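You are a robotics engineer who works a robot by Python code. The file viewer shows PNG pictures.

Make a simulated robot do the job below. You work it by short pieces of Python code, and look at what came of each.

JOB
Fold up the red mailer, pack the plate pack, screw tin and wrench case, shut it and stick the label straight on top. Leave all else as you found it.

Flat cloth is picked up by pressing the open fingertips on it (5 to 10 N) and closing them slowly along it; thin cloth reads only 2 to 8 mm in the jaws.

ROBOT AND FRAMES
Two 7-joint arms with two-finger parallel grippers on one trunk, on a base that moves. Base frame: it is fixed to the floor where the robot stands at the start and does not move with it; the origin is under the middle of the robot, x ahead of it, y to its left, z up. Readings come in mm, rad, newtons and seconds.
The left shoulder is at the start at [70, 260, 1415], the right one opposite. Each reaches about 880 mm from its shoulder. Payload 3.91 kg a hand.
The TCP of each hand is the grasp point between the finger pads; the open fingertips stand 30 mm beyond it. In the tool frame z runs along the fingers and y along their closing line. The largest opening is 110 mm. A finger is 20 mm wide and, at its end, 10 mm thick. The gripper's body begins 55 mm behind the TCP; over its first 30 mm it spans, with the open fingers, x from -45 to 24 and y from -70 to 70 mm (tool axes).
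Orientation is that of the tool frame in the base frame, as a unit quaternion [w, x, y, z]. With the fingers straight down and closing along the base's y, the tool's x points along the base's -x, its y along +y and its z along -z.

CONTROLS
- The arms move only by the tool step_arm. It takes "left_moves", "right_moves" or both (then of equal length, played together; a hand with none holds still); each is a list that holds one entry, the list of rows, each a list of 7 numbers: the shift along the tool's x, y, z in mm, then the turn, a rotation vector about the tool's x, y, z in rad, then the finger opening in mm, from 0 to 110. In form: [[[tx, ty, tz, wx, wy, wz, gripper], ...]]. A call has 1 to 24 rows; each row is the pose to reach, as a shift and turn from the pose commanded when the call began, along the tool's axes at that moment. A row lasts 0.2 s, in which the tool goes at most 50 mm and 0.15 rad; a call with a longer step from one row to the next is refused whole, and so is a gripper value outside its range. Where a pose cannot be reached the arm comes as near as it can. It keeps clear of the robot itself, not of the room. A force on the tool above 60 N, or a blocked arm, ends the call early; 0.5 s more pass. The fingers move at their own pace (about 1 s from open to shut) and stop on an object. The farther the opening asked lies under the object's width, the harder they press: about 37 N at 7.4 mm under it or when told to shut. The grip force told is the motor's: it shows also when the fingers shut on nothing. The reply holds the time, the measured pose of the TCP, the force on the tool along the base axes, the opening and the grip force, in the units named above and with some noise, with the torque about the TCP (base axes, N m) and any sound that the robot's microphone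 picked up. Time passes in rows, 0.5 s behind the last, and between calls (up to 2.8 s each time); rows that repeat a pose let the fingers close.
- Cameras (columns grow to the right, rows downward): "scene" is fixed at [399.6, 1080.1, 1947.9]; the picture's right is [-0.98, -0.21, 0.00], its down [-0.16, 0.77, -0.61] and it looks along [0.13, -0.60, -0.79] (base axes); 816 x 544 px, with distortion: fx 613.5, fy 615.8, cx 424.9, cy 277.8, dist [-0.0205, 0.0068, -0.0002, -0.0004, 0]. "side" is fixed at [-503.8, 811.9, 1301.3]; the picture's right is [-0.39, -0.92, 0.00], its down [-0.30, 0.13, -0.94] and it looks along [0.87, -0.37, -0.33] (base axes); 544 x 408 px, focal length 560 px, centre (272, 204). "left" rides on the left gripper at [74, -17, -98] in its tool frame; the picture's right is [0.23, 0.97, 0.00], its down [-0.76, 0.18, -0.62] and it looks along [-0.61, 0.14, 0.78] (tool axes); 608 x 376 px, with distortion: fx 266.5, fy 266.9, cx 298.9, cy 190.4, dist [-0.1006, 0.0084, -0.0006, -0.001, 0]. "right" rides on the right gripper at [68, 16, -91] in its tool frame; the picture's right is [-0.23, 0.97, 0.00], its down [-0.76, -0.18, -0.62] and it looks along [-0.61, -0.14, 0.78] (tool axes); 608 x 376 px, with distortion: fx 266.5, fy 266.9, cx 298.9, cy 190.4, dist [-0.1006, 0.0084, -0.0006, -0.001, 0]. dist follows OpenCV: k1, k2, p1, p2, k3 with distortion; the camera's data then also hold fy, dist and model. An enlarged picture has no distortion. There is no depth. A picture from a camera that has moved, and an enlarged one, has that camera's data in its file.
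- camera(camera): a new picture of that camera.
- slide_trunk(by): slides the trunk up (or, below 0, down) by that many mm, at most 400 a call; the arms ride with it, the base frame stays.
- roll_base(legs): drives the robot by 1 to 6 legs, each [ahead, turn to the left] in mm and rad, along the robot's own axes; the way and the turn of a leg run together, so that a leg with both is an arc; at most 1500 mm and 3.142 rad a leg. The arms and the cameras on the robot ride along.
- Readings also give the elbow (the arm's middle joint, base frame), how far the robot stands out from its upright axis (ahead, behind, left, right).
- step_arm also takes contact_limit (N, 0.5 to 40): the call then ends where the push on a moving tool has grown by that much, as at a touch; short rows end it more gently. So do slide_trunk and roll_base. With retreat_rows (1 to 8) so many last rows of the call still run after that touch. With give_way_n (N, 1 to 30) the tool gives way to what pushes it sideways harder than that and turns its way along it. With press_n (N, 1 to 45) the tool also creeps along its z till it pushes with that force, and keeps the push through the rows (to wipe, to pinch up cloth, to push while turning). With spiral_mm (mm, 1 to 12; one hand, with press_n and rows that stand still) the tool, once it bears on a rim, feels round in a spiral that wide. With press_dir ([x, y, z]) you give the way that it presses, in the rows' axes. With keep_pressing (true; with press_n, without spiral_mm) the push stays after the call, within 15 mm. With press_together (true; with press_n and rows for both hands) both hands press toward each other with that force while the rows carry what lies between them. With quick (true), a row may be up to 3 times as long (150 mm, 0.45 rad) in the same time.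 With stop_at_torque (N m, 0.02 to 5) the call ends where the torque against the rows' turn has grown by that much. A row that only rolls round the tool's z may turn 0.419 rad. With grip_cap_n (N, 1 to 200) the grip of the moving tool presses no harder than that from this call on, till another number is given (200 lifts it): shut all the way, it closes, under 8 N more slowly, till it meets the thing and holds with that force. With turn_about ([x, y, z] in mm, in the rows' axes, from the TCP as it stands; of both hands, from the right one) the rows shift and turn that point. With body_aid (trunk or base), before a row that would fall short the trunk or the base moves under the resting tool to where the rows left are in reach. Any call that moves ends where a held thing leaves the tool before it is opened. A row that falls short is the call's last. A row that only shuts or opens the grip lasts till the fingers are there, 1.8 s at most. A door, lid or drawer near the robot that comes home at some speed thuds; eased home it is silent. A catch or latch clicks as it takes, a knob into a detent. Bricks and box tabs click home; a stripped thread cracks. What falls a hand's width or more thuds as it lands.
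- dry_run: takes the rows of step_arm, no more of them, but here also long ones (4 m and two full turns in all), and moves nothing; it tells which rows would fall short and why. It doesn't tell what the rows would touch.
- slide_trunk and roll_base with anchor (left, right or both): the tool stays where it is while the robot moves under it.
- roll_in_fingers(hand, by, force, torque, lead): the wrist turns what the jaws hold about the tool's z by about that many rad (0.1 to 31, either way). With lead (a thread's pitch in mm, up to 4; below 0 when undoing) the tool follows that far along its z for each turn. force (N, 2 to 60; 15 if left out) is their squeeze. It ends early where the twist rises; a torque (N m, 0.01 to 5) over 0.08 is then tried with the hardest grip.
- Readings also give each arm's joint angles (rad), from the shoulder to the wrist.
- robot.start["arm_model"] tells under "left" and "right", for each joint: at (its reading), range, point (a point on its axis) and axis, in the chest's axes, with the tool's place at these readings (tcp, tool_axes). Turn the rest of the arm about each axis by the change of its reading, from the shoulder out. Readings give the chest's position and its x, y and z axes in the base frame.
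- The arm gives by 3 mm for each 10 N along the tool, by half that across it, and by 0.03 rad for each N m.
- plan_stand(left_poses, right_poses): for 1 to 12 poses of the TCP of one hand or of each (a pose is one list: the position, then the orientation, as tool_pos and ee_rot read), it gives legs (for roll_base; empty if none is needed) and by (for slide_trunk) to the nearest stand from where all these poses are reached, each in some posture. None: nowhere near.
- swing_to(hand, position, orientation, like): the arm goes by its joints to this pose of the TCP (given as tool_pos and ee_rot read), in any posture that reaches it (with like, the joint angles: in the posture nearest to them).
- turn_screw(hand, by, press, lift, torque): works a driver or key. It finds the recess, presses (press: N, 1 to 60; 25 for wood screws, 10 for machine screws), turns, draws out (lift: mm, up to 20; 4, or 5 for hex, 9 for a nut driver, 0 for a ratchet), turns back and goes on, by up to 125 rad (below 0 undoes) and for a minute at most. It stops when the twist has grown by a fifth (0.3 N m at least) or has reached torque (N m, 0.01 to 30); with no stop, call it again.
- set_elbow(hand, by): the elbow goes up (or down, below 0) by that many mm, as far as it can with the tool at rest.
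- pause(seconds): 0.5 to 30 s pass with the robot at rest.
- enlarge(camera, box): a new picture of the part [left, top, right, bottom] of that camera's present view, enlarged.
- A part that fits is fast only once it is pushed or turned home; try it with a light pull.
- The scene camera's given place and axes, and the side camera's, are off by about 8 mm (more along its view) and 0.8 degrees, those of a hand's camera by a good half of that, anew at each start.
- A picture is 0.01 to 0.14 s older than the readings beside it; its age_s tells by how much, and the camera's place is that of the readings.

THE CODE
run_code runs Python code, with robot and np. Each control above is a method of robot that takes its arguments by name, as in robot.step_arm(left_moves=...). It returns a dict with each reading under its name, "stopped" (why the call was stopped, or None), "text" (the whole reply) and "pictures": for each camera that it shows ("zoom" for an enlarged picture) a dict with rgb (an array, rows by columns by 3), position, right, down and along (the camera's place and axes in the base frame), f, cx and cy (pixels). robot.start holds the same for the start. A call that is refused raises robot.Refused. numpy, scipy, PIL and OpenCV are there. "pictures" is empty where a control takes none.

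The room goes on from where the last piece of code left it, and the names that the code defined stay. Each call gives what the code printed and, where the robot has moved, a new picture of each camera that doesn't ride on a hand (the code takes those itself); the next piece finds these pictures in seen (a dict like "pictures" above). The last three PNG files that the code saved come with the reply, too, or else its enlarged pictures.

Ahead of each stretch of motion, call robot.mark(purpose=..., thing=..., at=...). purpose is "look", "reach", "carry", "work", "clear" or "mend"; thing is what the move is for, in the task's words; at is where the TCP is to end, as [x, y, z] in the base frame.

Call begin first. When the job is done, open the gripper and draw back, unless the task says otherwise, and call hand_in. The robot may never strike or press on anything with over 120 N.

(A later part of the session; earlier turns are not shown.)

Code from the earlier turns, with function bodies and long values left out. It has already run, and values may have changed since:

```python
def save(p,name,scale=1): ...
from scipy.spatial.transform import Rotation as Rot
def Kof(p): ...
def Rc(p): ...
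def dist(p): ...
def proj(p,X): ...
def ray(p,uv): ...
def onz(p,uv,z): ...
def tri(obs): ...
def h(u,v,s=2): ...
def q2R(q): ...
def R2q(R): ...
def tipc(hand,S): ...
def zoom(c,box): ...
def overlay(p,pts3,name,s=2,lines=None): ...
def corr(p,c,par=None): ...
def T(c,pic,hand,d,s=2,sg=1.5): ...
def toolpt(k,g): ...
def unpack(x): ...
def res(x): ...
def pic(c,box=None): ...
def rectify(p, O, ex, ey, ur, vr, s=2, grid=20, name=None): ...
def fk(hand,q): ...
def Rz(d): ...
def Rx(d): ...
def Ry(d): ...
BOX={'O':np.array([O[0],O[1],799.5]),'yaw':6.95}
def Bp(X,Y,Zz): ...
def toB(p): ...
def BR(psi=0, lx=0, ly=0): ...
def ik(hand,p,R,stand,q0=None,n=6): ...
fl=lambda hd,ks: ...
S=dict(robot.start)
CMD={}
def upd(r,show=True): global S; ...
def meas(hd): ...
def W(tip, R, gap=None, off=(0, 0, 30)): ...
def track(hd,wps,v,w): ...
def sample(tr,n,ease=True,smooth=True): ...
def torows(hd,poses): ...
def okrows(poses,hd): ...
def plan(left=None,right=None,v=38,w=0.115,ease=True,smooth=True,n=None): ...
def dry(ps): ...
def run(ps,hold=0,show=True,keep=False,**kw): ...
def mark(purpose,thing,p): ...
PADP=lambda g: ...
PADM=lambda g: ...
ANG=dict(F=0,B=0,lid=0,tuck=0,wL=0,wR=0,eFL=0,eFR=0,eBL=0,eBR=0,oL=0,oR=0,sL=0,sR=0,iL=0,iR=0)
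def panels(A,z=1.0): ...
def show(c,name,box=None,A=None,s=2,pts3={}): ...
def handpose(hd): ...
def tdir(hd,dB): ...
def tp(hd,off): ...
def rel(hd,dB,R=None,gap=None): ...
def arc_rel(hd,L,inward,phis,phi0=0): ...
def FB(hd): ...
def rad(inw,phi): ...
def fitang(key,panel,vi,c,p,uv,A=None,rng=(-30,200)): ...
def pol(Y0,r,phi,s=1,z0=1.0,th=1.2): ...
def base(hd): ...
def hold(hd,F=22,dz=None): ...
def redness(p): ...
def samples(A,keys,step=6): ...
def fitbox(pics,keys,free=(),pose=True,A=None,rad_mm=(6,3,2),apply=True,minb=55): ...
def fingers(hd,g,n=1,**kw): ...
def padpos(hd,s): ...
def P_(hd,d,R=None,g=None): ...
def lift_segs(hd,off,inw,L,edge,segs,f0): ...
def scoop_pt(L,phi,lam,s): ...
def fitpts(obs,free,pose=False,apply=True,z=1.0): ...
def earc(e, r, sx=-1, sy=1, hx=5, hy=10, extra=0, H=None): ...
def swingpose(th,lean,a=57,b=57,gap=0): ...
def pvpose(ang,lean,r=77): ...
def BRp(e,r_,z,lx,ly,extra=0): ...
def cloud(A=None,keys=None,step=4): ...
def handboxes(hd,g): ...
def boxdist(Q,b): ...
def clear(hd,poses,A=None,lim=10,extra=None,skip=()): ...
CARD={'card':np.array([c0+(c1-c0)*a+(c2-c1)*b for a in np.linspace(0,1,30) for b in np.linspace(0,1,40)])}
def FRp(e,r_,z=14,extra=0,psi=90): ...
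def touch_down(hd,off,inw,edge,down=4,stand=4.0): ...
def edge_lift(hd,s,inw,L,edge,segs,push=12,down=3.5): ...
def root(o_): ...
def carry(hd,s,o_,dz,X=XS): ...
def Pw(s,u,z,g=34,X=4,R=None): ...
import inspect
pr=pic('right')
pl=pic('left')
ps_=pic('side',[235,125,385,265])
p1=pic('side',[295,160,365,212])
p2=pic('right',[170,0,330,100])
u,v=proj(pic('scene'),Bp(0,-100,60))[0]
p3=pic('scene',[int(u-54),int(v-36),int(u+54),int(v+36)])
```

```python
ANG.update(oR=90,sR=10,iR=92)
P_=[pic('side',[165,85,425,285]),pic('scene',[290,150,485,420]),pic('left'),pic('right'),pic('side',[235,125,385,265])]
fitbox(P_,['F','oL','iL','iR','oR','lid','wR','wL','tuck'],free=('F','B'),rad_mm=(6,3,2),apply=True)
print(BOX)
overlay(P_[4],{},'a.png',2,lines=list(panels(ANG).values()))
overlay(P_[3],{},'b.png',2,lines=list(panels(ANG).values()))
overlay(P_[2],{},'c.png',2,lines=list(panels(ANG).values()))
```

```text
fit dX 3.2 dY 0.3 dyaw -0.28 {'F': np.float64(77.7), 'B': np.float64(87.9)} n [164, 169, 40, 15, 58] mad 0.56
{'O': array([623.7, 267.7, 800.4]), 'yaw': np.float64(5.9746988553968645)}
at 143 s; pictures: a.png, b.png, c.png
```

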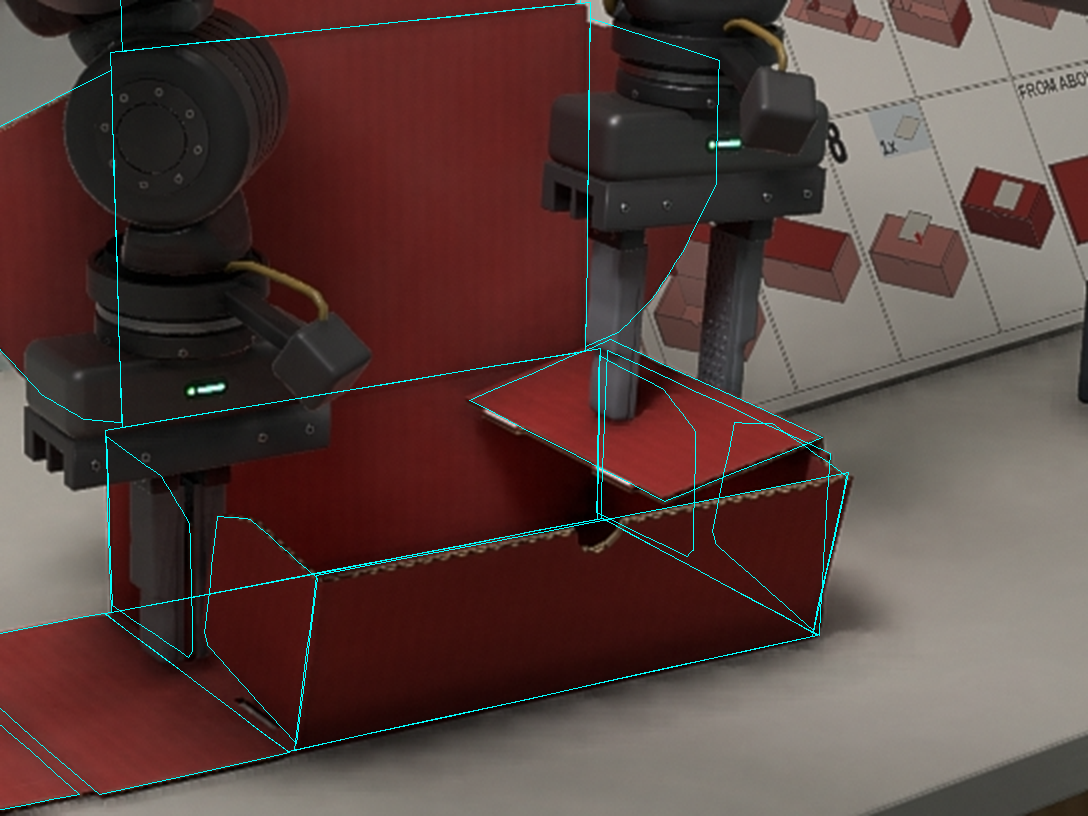

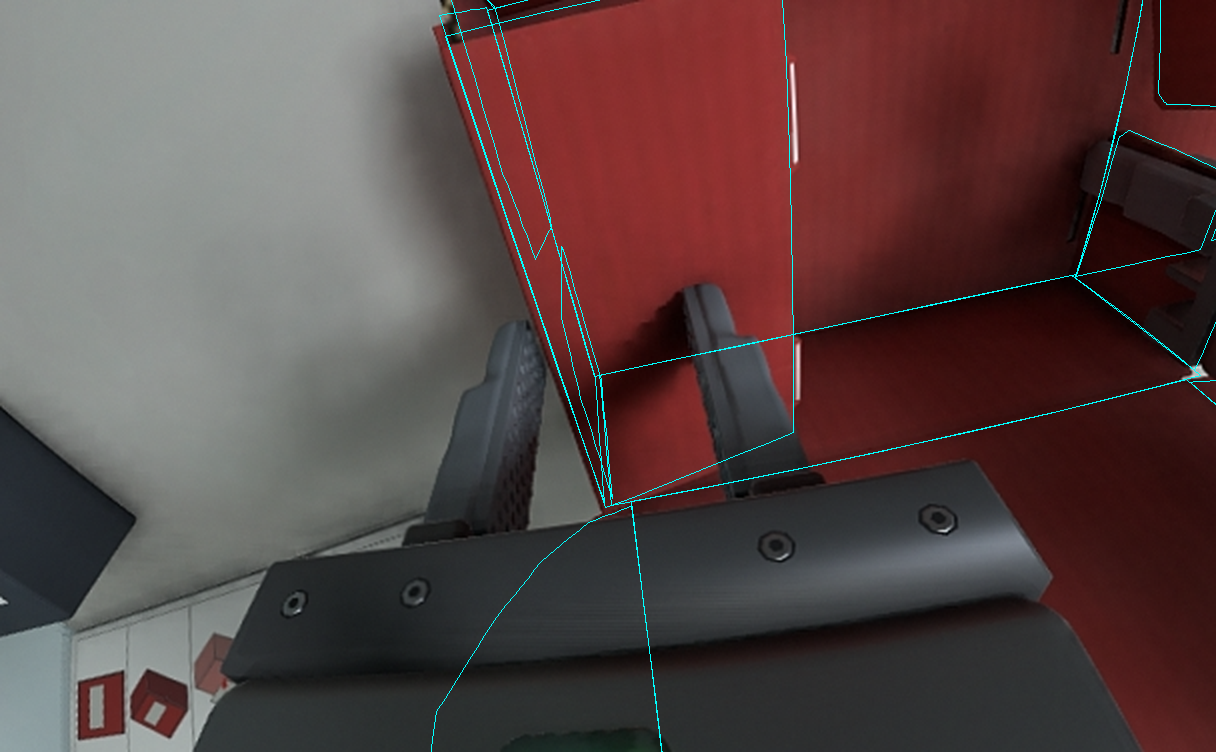

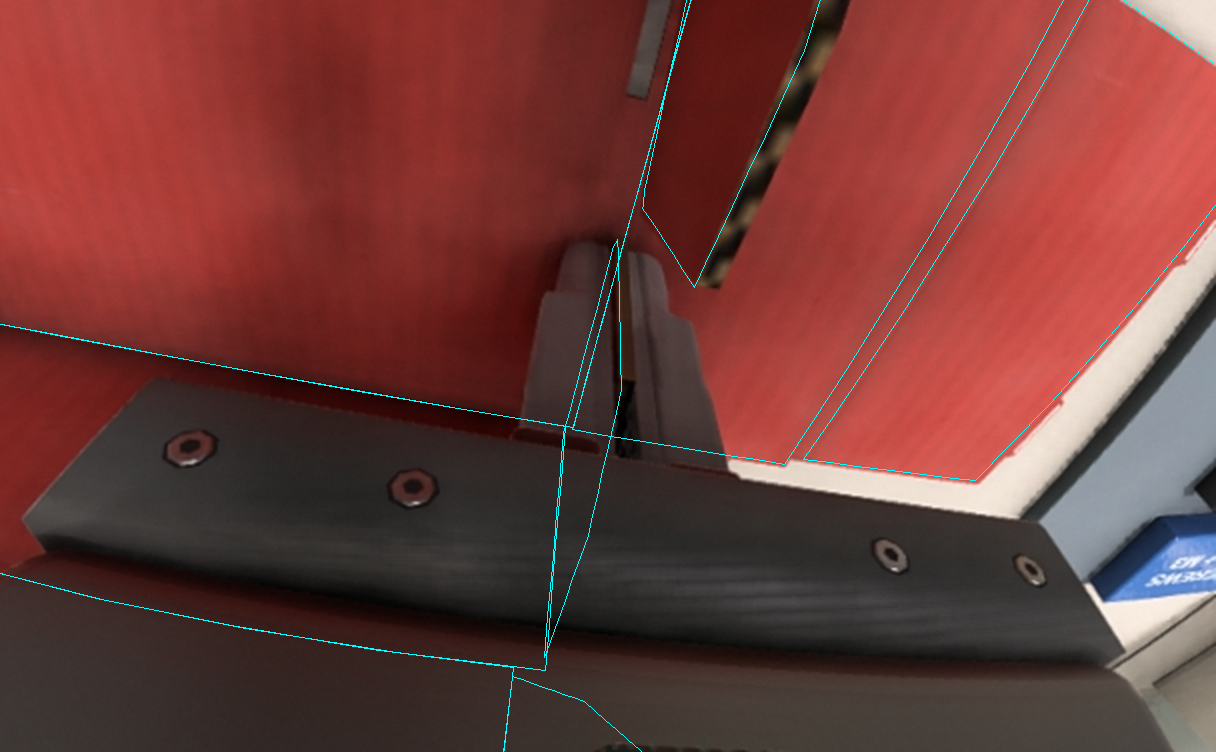

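```python
def two(pp,pm,z,lx=0):
    # +y pad centre (X,u), -y pad centre (X,u), height of -y pad
    d=np.array([pp[0]-pm[0],-(pp[1]-pm[1])]); L=np.linalg.norm(d); psi=np.degrees(np.arctan2(-d[0],d[1])); g=L-10
    return W((pm[0],-pm[1],z),BR(psi,lx),g,(0,-g/2-5,30))
def inner(X,u,z,psi,lx,g):
    # outer corner of the -y pad at (X,u,z)
    return W((X,-u,z),BR(psi,lx),g,(10,-g/2,30))
print(tp('right',(0,27,30)),tp('right',(0,-27,30)))
wa=[two((5.5,75),(5.5,129),91),two((-18,72),(8,118),92.5),two((-50,68),(10,104),92.5),two((-86,66),(9,90),92.5),two((-110,68),(6,80),92.5,-4),two((-112,70),(5,76),92,-15)]
for w_ in wa: print(toB(w_[0]+w_[1]@np.array([0,w_[2]/2,30])),toB(w_[0]+w_[1]@np.array([10,-w_[2]/2,30])),w_[2])
psA=plan(right=wa,v=22,w=0.12); print(len(psA['right'])); dry(psA)
A_=dict(ANG,sR=5,iR=81)
clear('right',psA['right'],A=A_,lim=8,extra=CARD)
wb=wa+[inner(10,116,27,90,0,90),inner(10,116,25,135,0,90),inner(15,116,20,180,-25,60)]
ps=plan(right=wb,v=50,w=0.15,n=24) if False else None
for w_ in wb[-3:]:
    r=robot.dry_run(right_moves=[torows('right',[w_])]); print(r['text'][:400])
```

```text
[  5.9 -76.   79.2] [   6.6 -129.9   76.3]
[  5.5 -80.   91. ] [  -4.5 -124.    91. ] 44.0
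[-15.5 -76.4  92.5] [  -3.2 -118.6   92.5] 42.839379254491625
[-45.7 -70.6  92.5] [   0.6 -110.    92.5] 59.9714227381436
[-81.2 -67.2  92.5] [  1.7 -98.5  92.5] 87.98469268207153
[-104.8  -68.5   84.8] [  0.  -89.4  92.1] 106.61903789690601
[-103.2  -70.3   63. ] [ -0.3 -85.7  90.6] 107.15374513859982
15
dry(15 rows): every row is in reach
right near: fing-iR 1@0
every row is in reach
every row is in reach
right hand would fall short: row 1 (row 1: joint 5, 7 at its end (1 is at the shoulder); short by 63.0 mm and 2.653 rad; another posture of the arm reaches the last pose; with body_aid the robot looks for a place from which the rows are in reach)
at 143 s; pictures: scene, side
```

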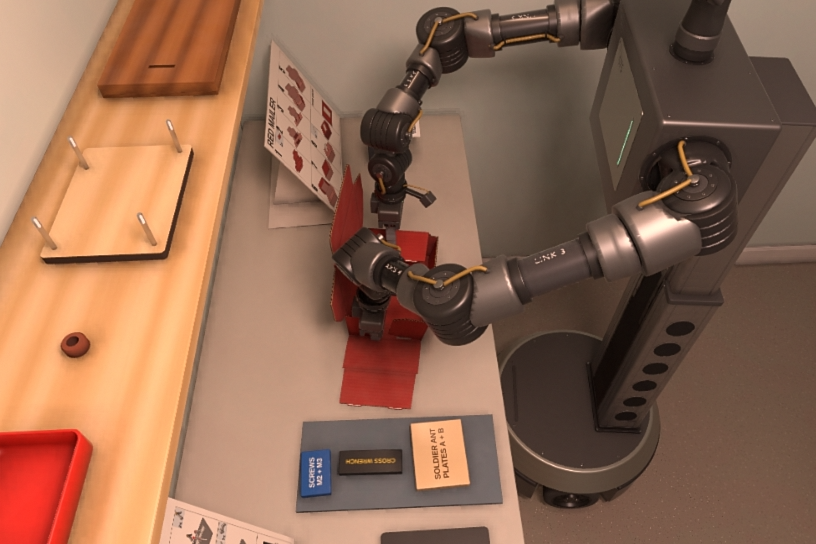

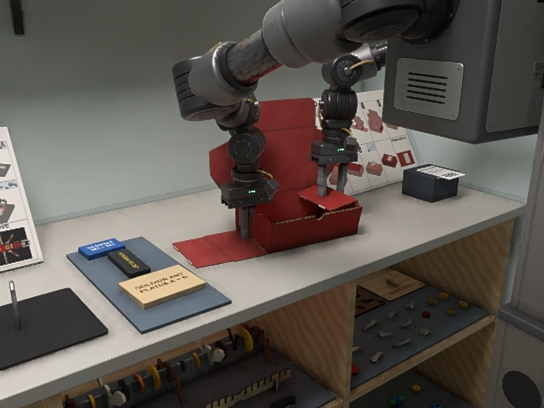

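```python
r=robot.dry_run(right_moves=[torows('right',wb[-3:-1]+[inner(15,116,20,170,-20,60),inner(15,116,20,180,-25,60)])]); print(r['text'][:400])
psA=plan(right=wa[:5],v=22,w=0.12)
mark('mend','red mailer',psA['right'][-1][0])
r=run(psA,keep=True)
p1=show('side','a.png',[235,125,385,265]); p2=show('right','b.png')
```

```text
right hand would fall short: row 4 (row 4: joint 5, 7 at its end (1 is at the shoulder); short by 1.0 mm and 2.182 rad; another posture of the arm reaches the last pose; with body_aid the robot looks for a place from which the rows are in reach)
t 146.7 stopped: None
  left B tcp [ 16.8 117.3  35.8] tip [ 17.4 117.3   5.8] F [-5.  -5.1  7.5] gap 2.0 36.5 q [1.15, 0.27, -1.58, 1.1, -1.25, -0.32, 2.28]
  right B tcp [-50.8 -72.5 123.8] tip [-48.6 -72.5  93.9] F [12.1  3.2 17.4] gap 104.9 0.1 q [1.55, -0.02, -2.08, 1.56, -1.06, -0.09, 1.74]
  >> right joints allow a turn about the tool's z of: [1.396, -4.887] | stops so far: 2, the hardest at 85 N
at 147 s; pictures: scene, side, a.png, b.png
```

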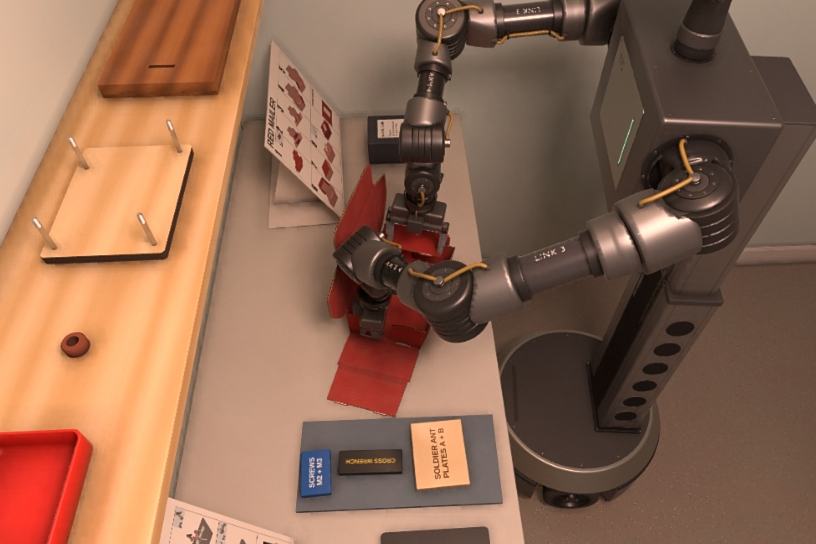

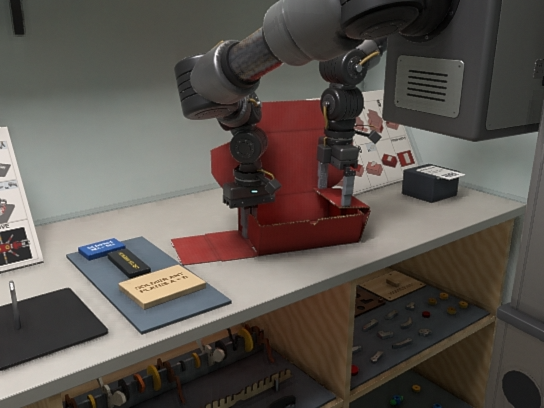

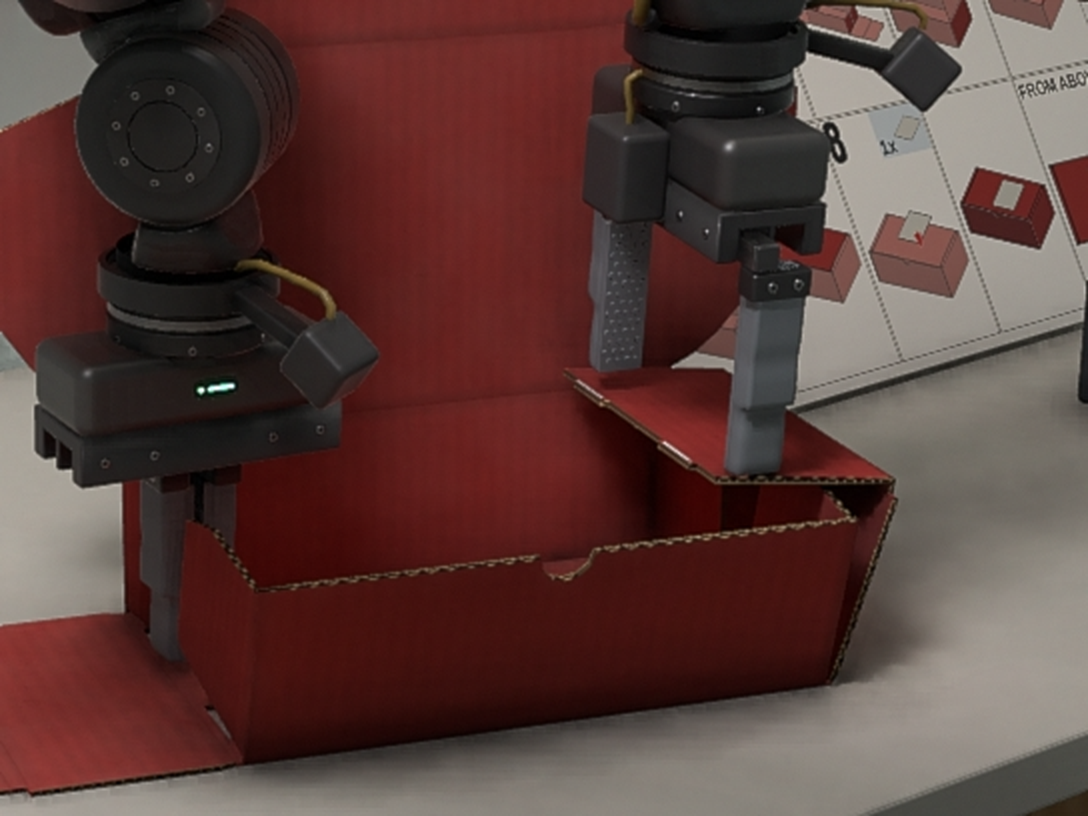

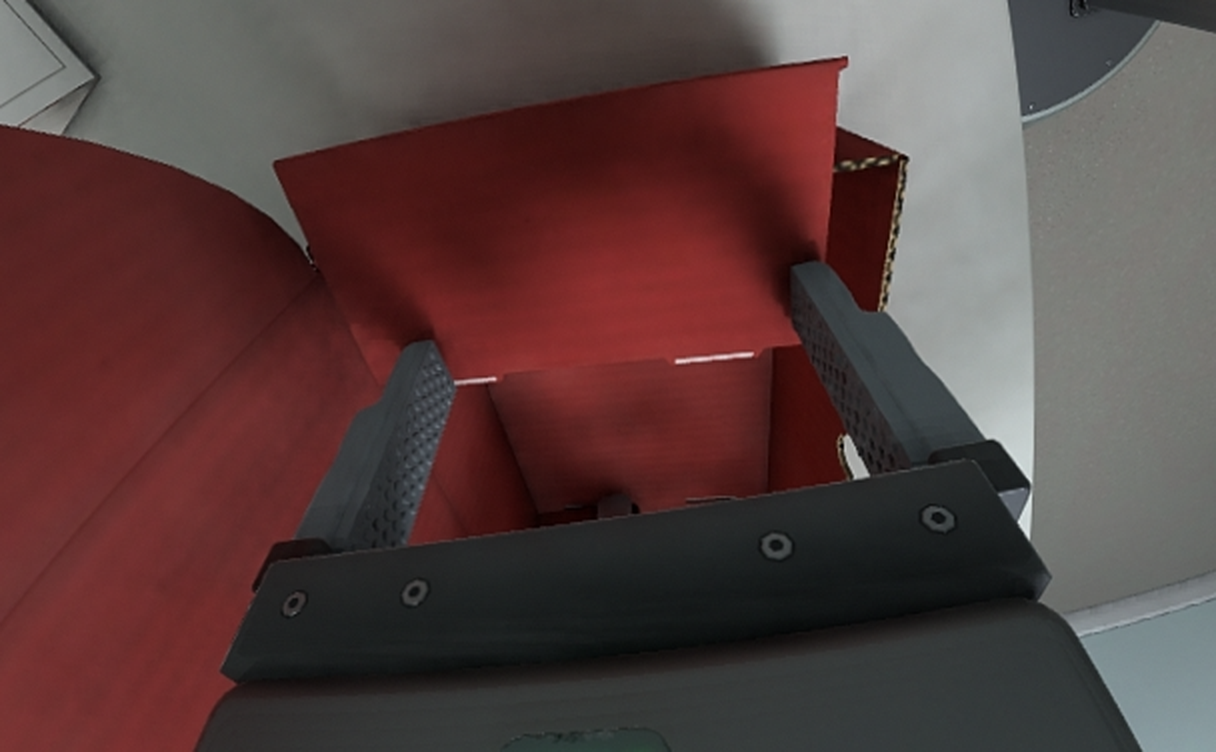

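```python
pivot=Bp(17.4,117.3,0)
def turn_box(dy,piv):
    BOX['O']=piv+Rz(dy)@(BOX['O']-piv); BOX['yaw']+=dy
turn_box(-11,Bp(79,120,0))
ANG.update(oR=72,sR=10,iR=92)
P_=[pic('side',[165,85,425,285]),pic('scene',[290,150,485,420]),pic('left'),pic('right'),pic('side',[235,125,385,265])]
overlay(P_[4],{},'a.png',2,lines=list(panels(ANG).values()))
overlay(P_[1],{},'b.png',1,lines=list(panels(ANG).values()))
overlay(P_[2],{},'c.png',2,lines=list(panels(ANG).values()))
```

```text
at 147 s; pictures: a.png, b.png, c.png
```

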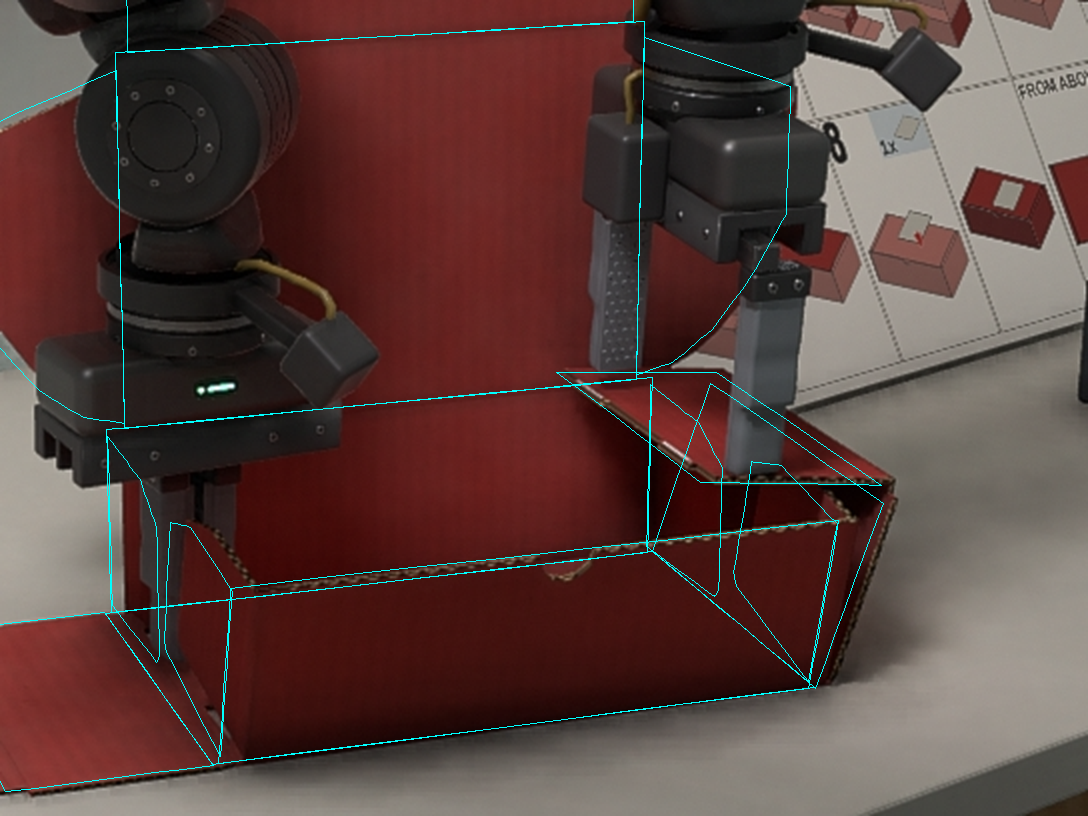

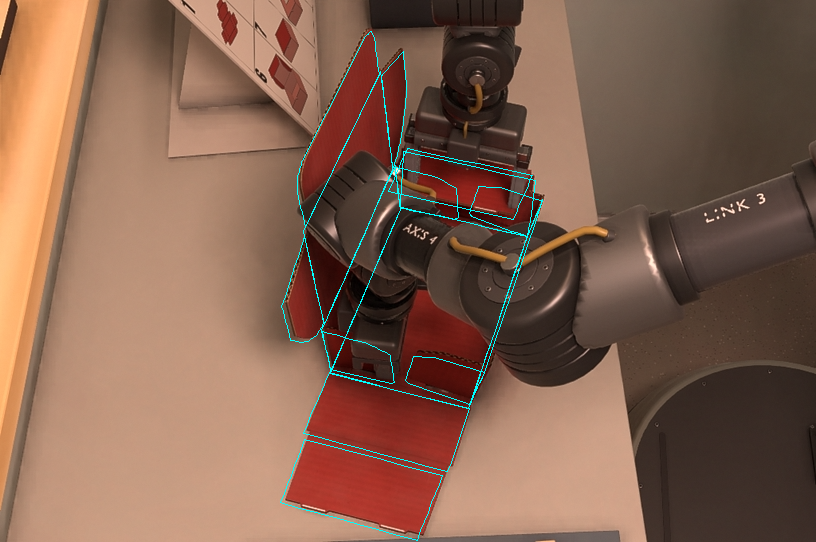

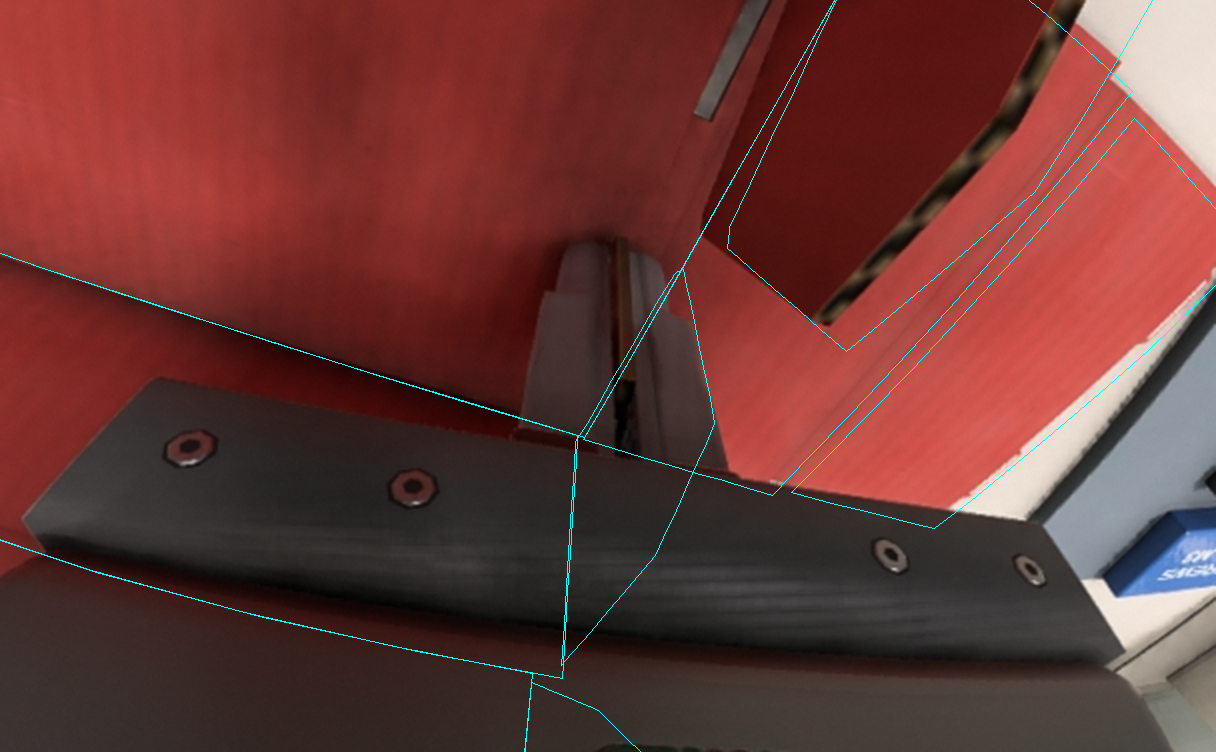

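```python
BOX['O']=Bp(0,-6,0)
fitbox(P_,['F','oL','iL','iR','oR','lid','wR','wL','tuck'],free=('F','B','oR','iR'),rad_mm=(8,5,3,2),apply=True)
print(BOX)
print('pads',tp('right',(0,52.5,30)),tp('right',(0,-52.5,30)),'R',np.degrees(Rot.from_matrix(BR().T@meas('right')[1]).as_rotvec()), 'left',tp('left',(0,0,30)),np.degrees(Rot.from_matrix(BR().T@meas('left')[1]).as_rotvec()))
print(FB('right'),FB('left'),Rz(BOX['yaw']).T@np.array(S['right_ft_torque']))
overlay(P_[4],{},'a.png',2,lines=list(panels(ANG).values()))
overlay(P_[3],{},'b.png',2,lines=list(panels(ANG).values()))
overlay(P_[2],{},'c.png',2,lines=list(panels(ANG).values()))
```

```text
fit dX 0.9 dY -0.6 dyaw 0.90 {'F': np.float64(78.2), 'B': np.float64(88.1), 'oR': np.float64(71.9), 'iR': np.float64(94.4)} n [145, 166, 30, 42, 45] mad 0.59
{'O': array([600.9, 276. , 800.4]), 'yaw': np.float64(-4.125210901882529)}
pads [-64.1 -89.6  90. ] [ 40.5 -83.5  97.7] R [  2.8  -3.8 -93.3] left [ 19.9 111.9   5.8] [-0.2 -1.1 -8.6]
[11.4  5.2 17.4] [-4.  -5.9  7.5] [ 0.3  0.6 -0.4]
at 147 s; pictures: a.png, b.png, c.png
```

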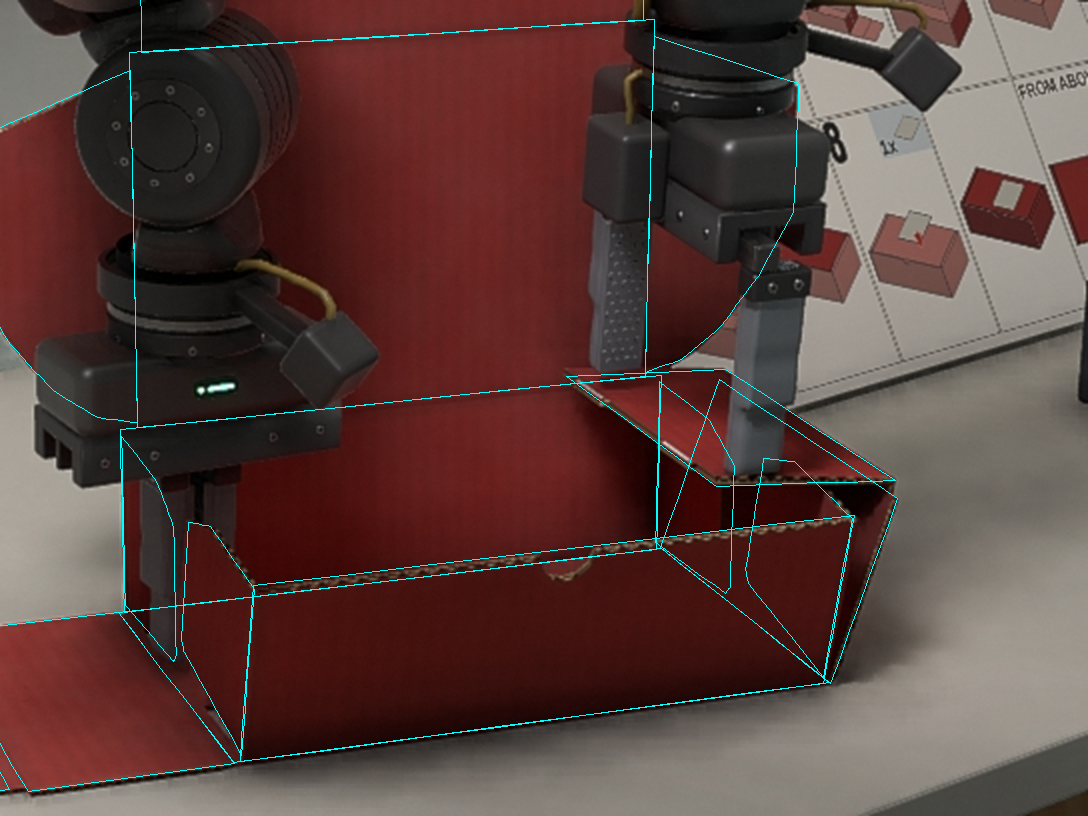

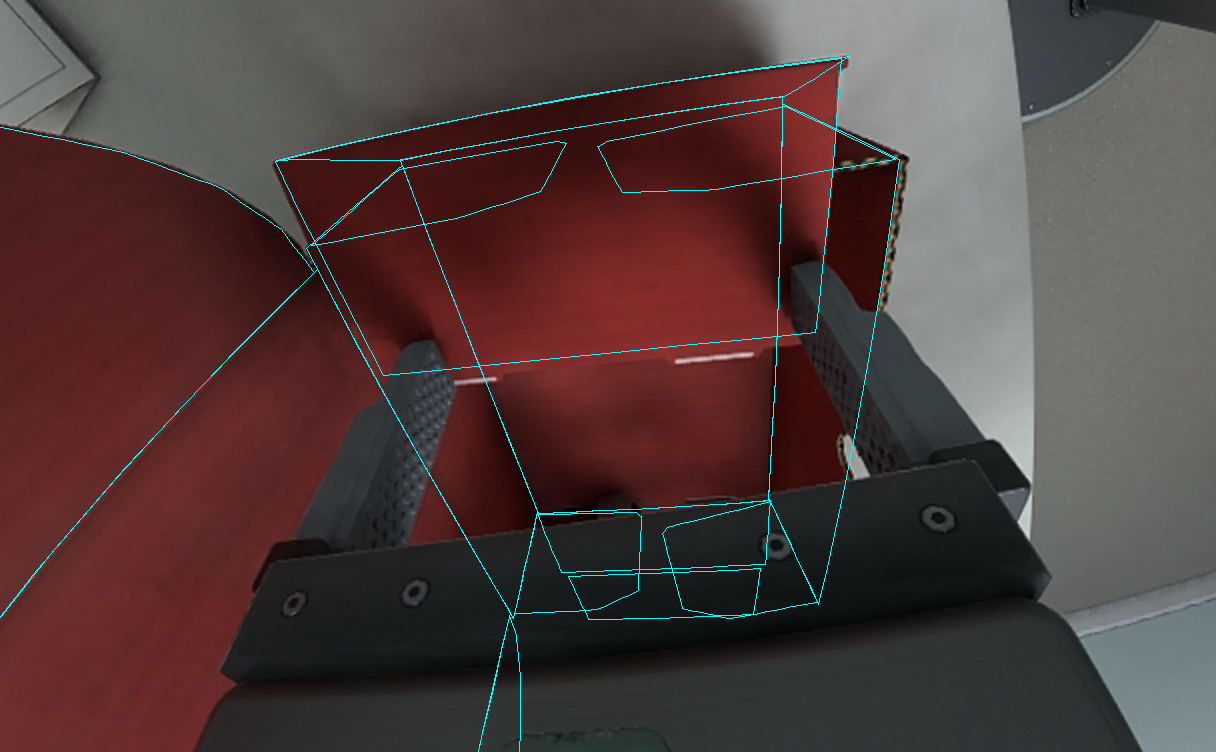

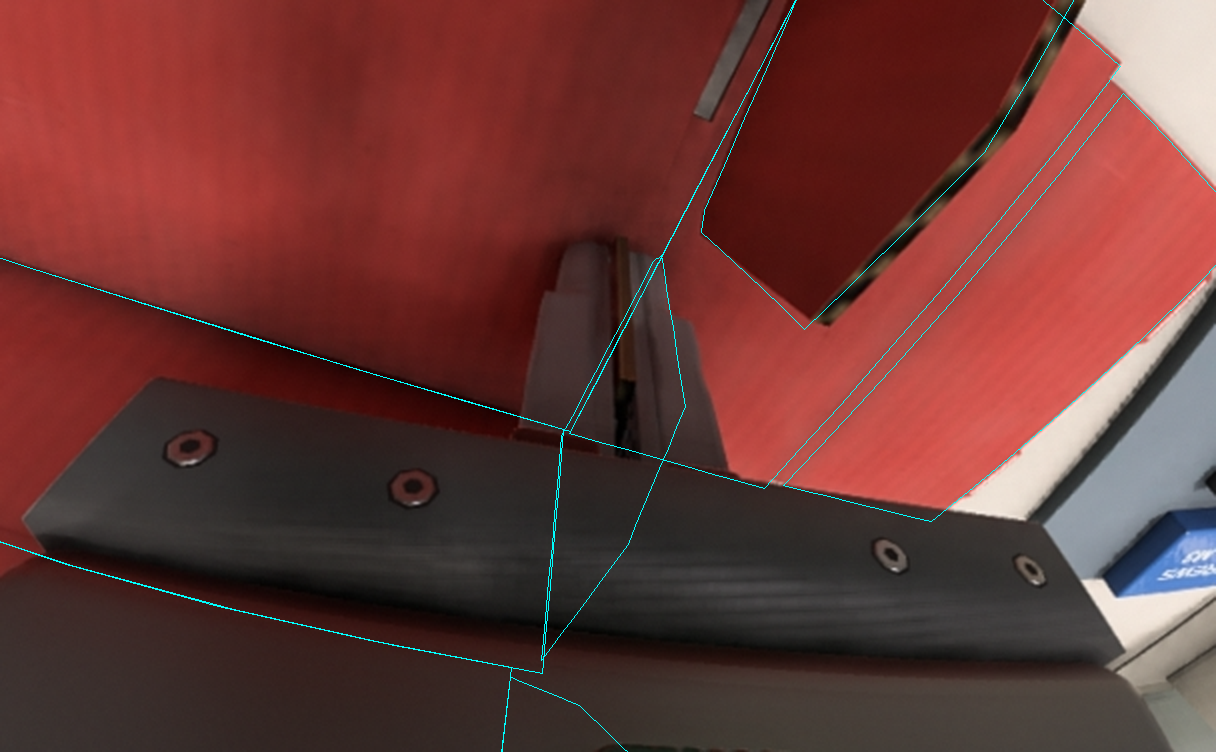

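```python
def bk(X,u,z,lx=0,g=106,psi=90,x=-10):
    # -y pad, lower edge x (-10: inner edge, +10: outer edge), mid thickness
    return W((X,-u,z),BR(psi,lx),g,(x,-g/2-5,30))
print(tp('right',(-10,-57.5,30)))
ps=plan(right=[bk(46,88,107),bk(38,110,118,2),bk(8,122,121,2)],v=20); print(len(ps['right'])); dry(ps)
mark('mend','red mailer',ps['right'][-1][0])
r=run(ps,keep=True)
ANG.update(oR=66,sR=3,iR=64)
P_=[pic('side',[165,85,425,285]),pic('scene',[290,150,485,420]),pic('left'),pic('right'),pic('side',[235,125,385,265])]
fitbox(P_,['F','oL','iL','lid','wR','wL','tuck'],free=('F','B'),rad_mm=(8,5,3,2),apply=True)
print(BOX)
overlay(P_[4],{},'a.png',2,lines=list(panels(ANG).values()))
overlay(P_[3],{},'b.png',2,lines=list(panels(ANG).values()))
```

```text
[ 44.9 -73.2  98.2]
5
dry(5 rows): every row is in reach
t 148.1 stopped: None
  left B tcp [ 19.9 113.1  35.5] tip [ 20.6 113.3   5.5] F [-0.3 -2.2  6.6] gap 2.0 37.4 q [1.15, 0.27, -1.58, 1.1, -1.25, -0.32, 2.29]
  right B tcp [ -51.8 -133.5  151.9] tip [ -52.4 -133.9  121.9] F [0.1 0.5 0.5] gap 106.7 0.0 q [1.59, 0.09, -2.04, 1.8, -1.12, -0.06, 1.91]
  >> right joints allow a turn about the tool's z of: [1.047, -5.061] | stops so far: 2, the hardest at 85 N
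fit dX -0.8 dY 5.4 dyaw -0.89 {'F': np.float64(78.7), 'B': np.float64(88.2)} n [142, 170, 24, 49, 38] mad 0.59
{'O': array([600.5, 281.4, 800.4]), 'yaw': np.float64(-5.013130961021232)}
at 148 s; pictures: scene, side, a.png, b.png
```

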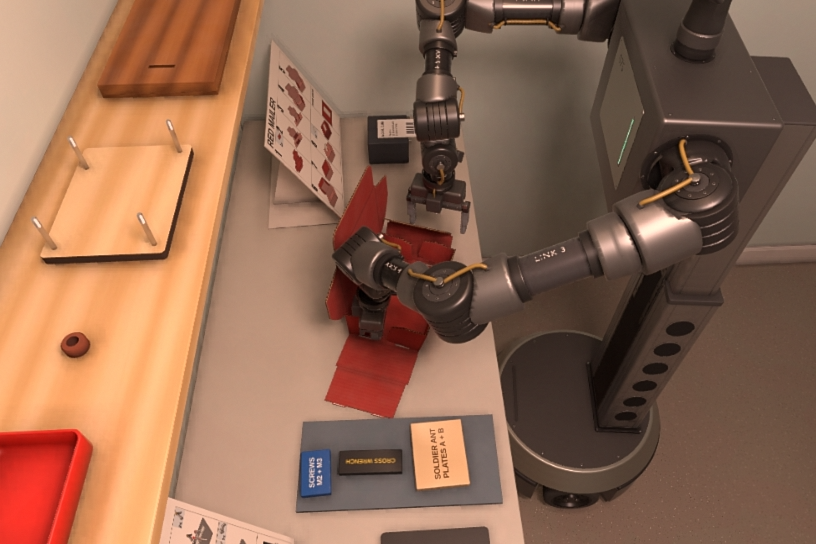

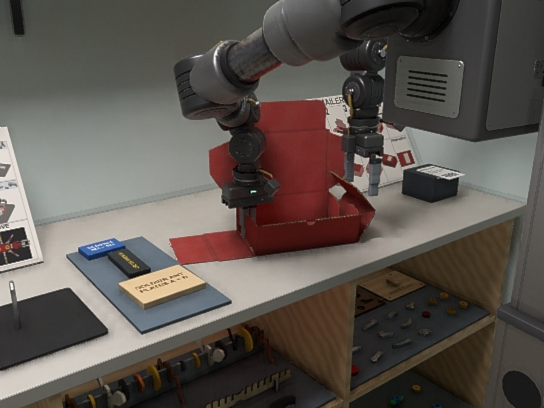

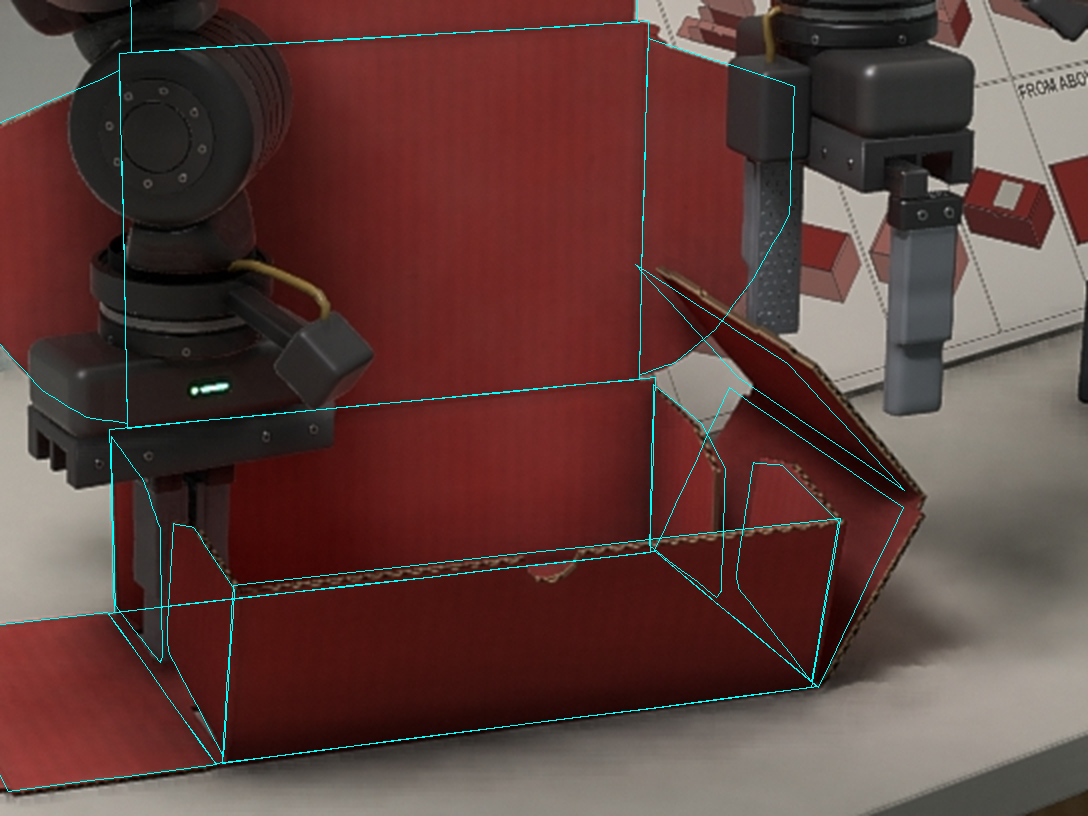

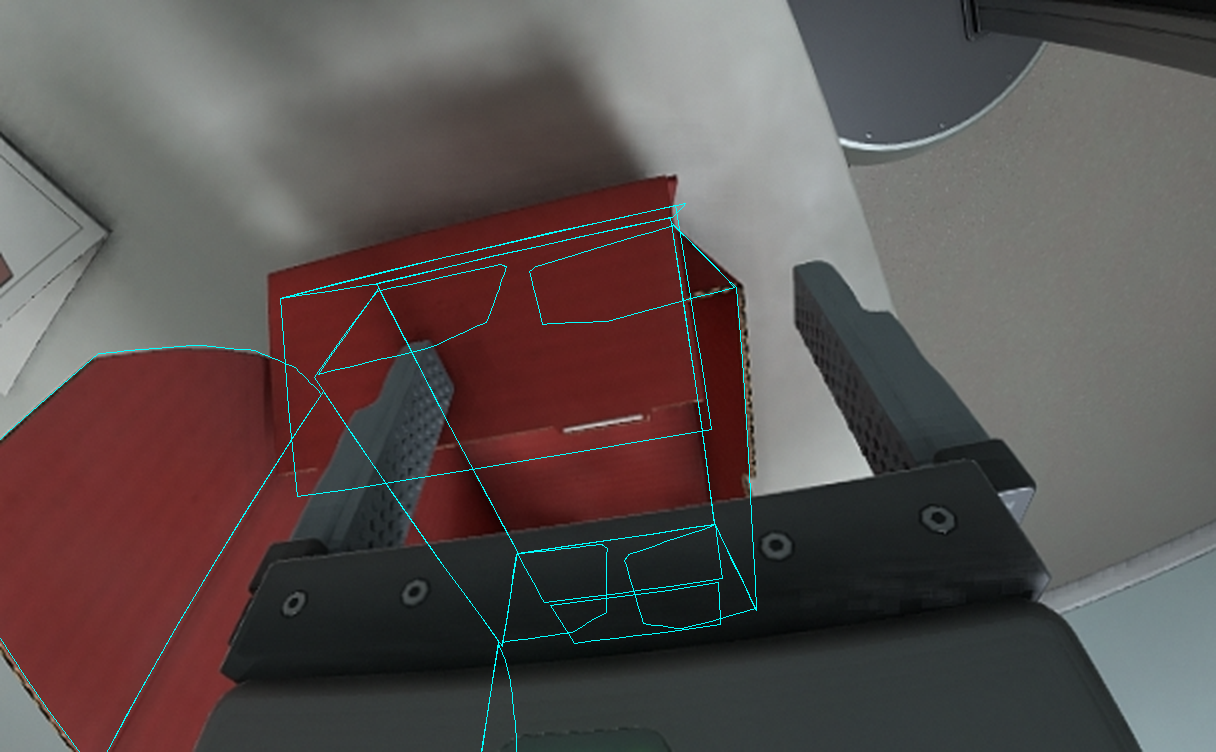

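```python
fitbox(P_,['oR','iR'],free=('oR','iR'),pose=False,rad_mm=(10,6,3,2),apply=True)
print(tp('right',(-10,-58,30)))
XB=4.5
wp=[bk(XB,100,124,-2),bk(XB,75,114,-8),bk(XB,62,100,-13),bk(XB,58,90.5,-14)]
ps=plan(right=wp,v=18); print(len(ps['right'])); dry(ps)
ps2=[bk(XB,58-0.4*i,90.5,-14,g) for i,g in enumerate([101,95,89,85,83,83])]
print('front tip',toB(ps2[-1][0]+ps2[-1][1]@np.array([0,41.5,30])))
mark('mend','red mailer',ps2[-1][0])
r=run({'right':list(ps['right'])+ps2},keep=True,hold=1)
ANG.update(oR=89,sR=5,iR=82,F=88)
P_=[pic('side',[165,85,425,285]),pic('scene',[290,150,485,420]),pic('left'),pic('right'),pic('side',[235,125,385,265])]
fitbox(P_,['F','oL','iL','lid','wR','wL','tuck','oR','iR'],free=('F','B','oR','iR'),rad_mm=(8,5,3,2),apply=True)
print(BOX, tp('right',(0,41.5,30)),tp('right',(10,-46.5,30)))
overlay(P_[4],{},'a.png',2,lines=list(panels(ANG).values()))
overlay(P_[3],{},'b.png',2,lines=list(panels(ANG).values()))
```

```text
fit dX 0.0 dY 0.0 dyaw 0.00 {'oR': np.float64(59.6), 'iR': np.float64(69.4)} n [30, 65, 0, 32, 34] mad 0.70
[   8.4 -129.5  120.6]
6
dry(6 rows): every row is in reach
front tip [-80.9 -66.   69.2]
t 151.2 stopped: None
  left B tcp [ 21.1 110.3  36.2] tip [ 21.8 110.4   6.2] F [ 0.3 -0.9  7.2] gap 2.0 37.4 q [1.15, 0.27, -1.58, 1.1, -1.26, -0.32, 2.3]
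  right B tcp [-46.4 -67.  106.8] tip [-38.7 -67.5  77.8] F [-1.2 -0.3  0.3] gap 83.5 0.0 q [1.52, -0.19, -2.13, 1.61, -1.16, -0.3, 2.05]
  >> right joints allow a turn about the tool's z of: [1.047, -5.236] | stops so far: 2, the hardest at 85 N
fit dX 3.8 dY -0.9 dyaw 1.72 {'F': np.float64(86.5), 'B': np.float64(88.3), 'oR': np.float64(85.8), 'iR': np.float64(-45.7)} n [140, 181, 30, 29, 41] mad 0.75
{'O': array([604.1, 280.1, 800.4]), 'yaw': np.float64(-3.2970957504533116)} [-84.6 -64.   67.2] [  0.1 -76.6  89.8]
at 151 s; pictures: scene, side, a.png, b.png
```

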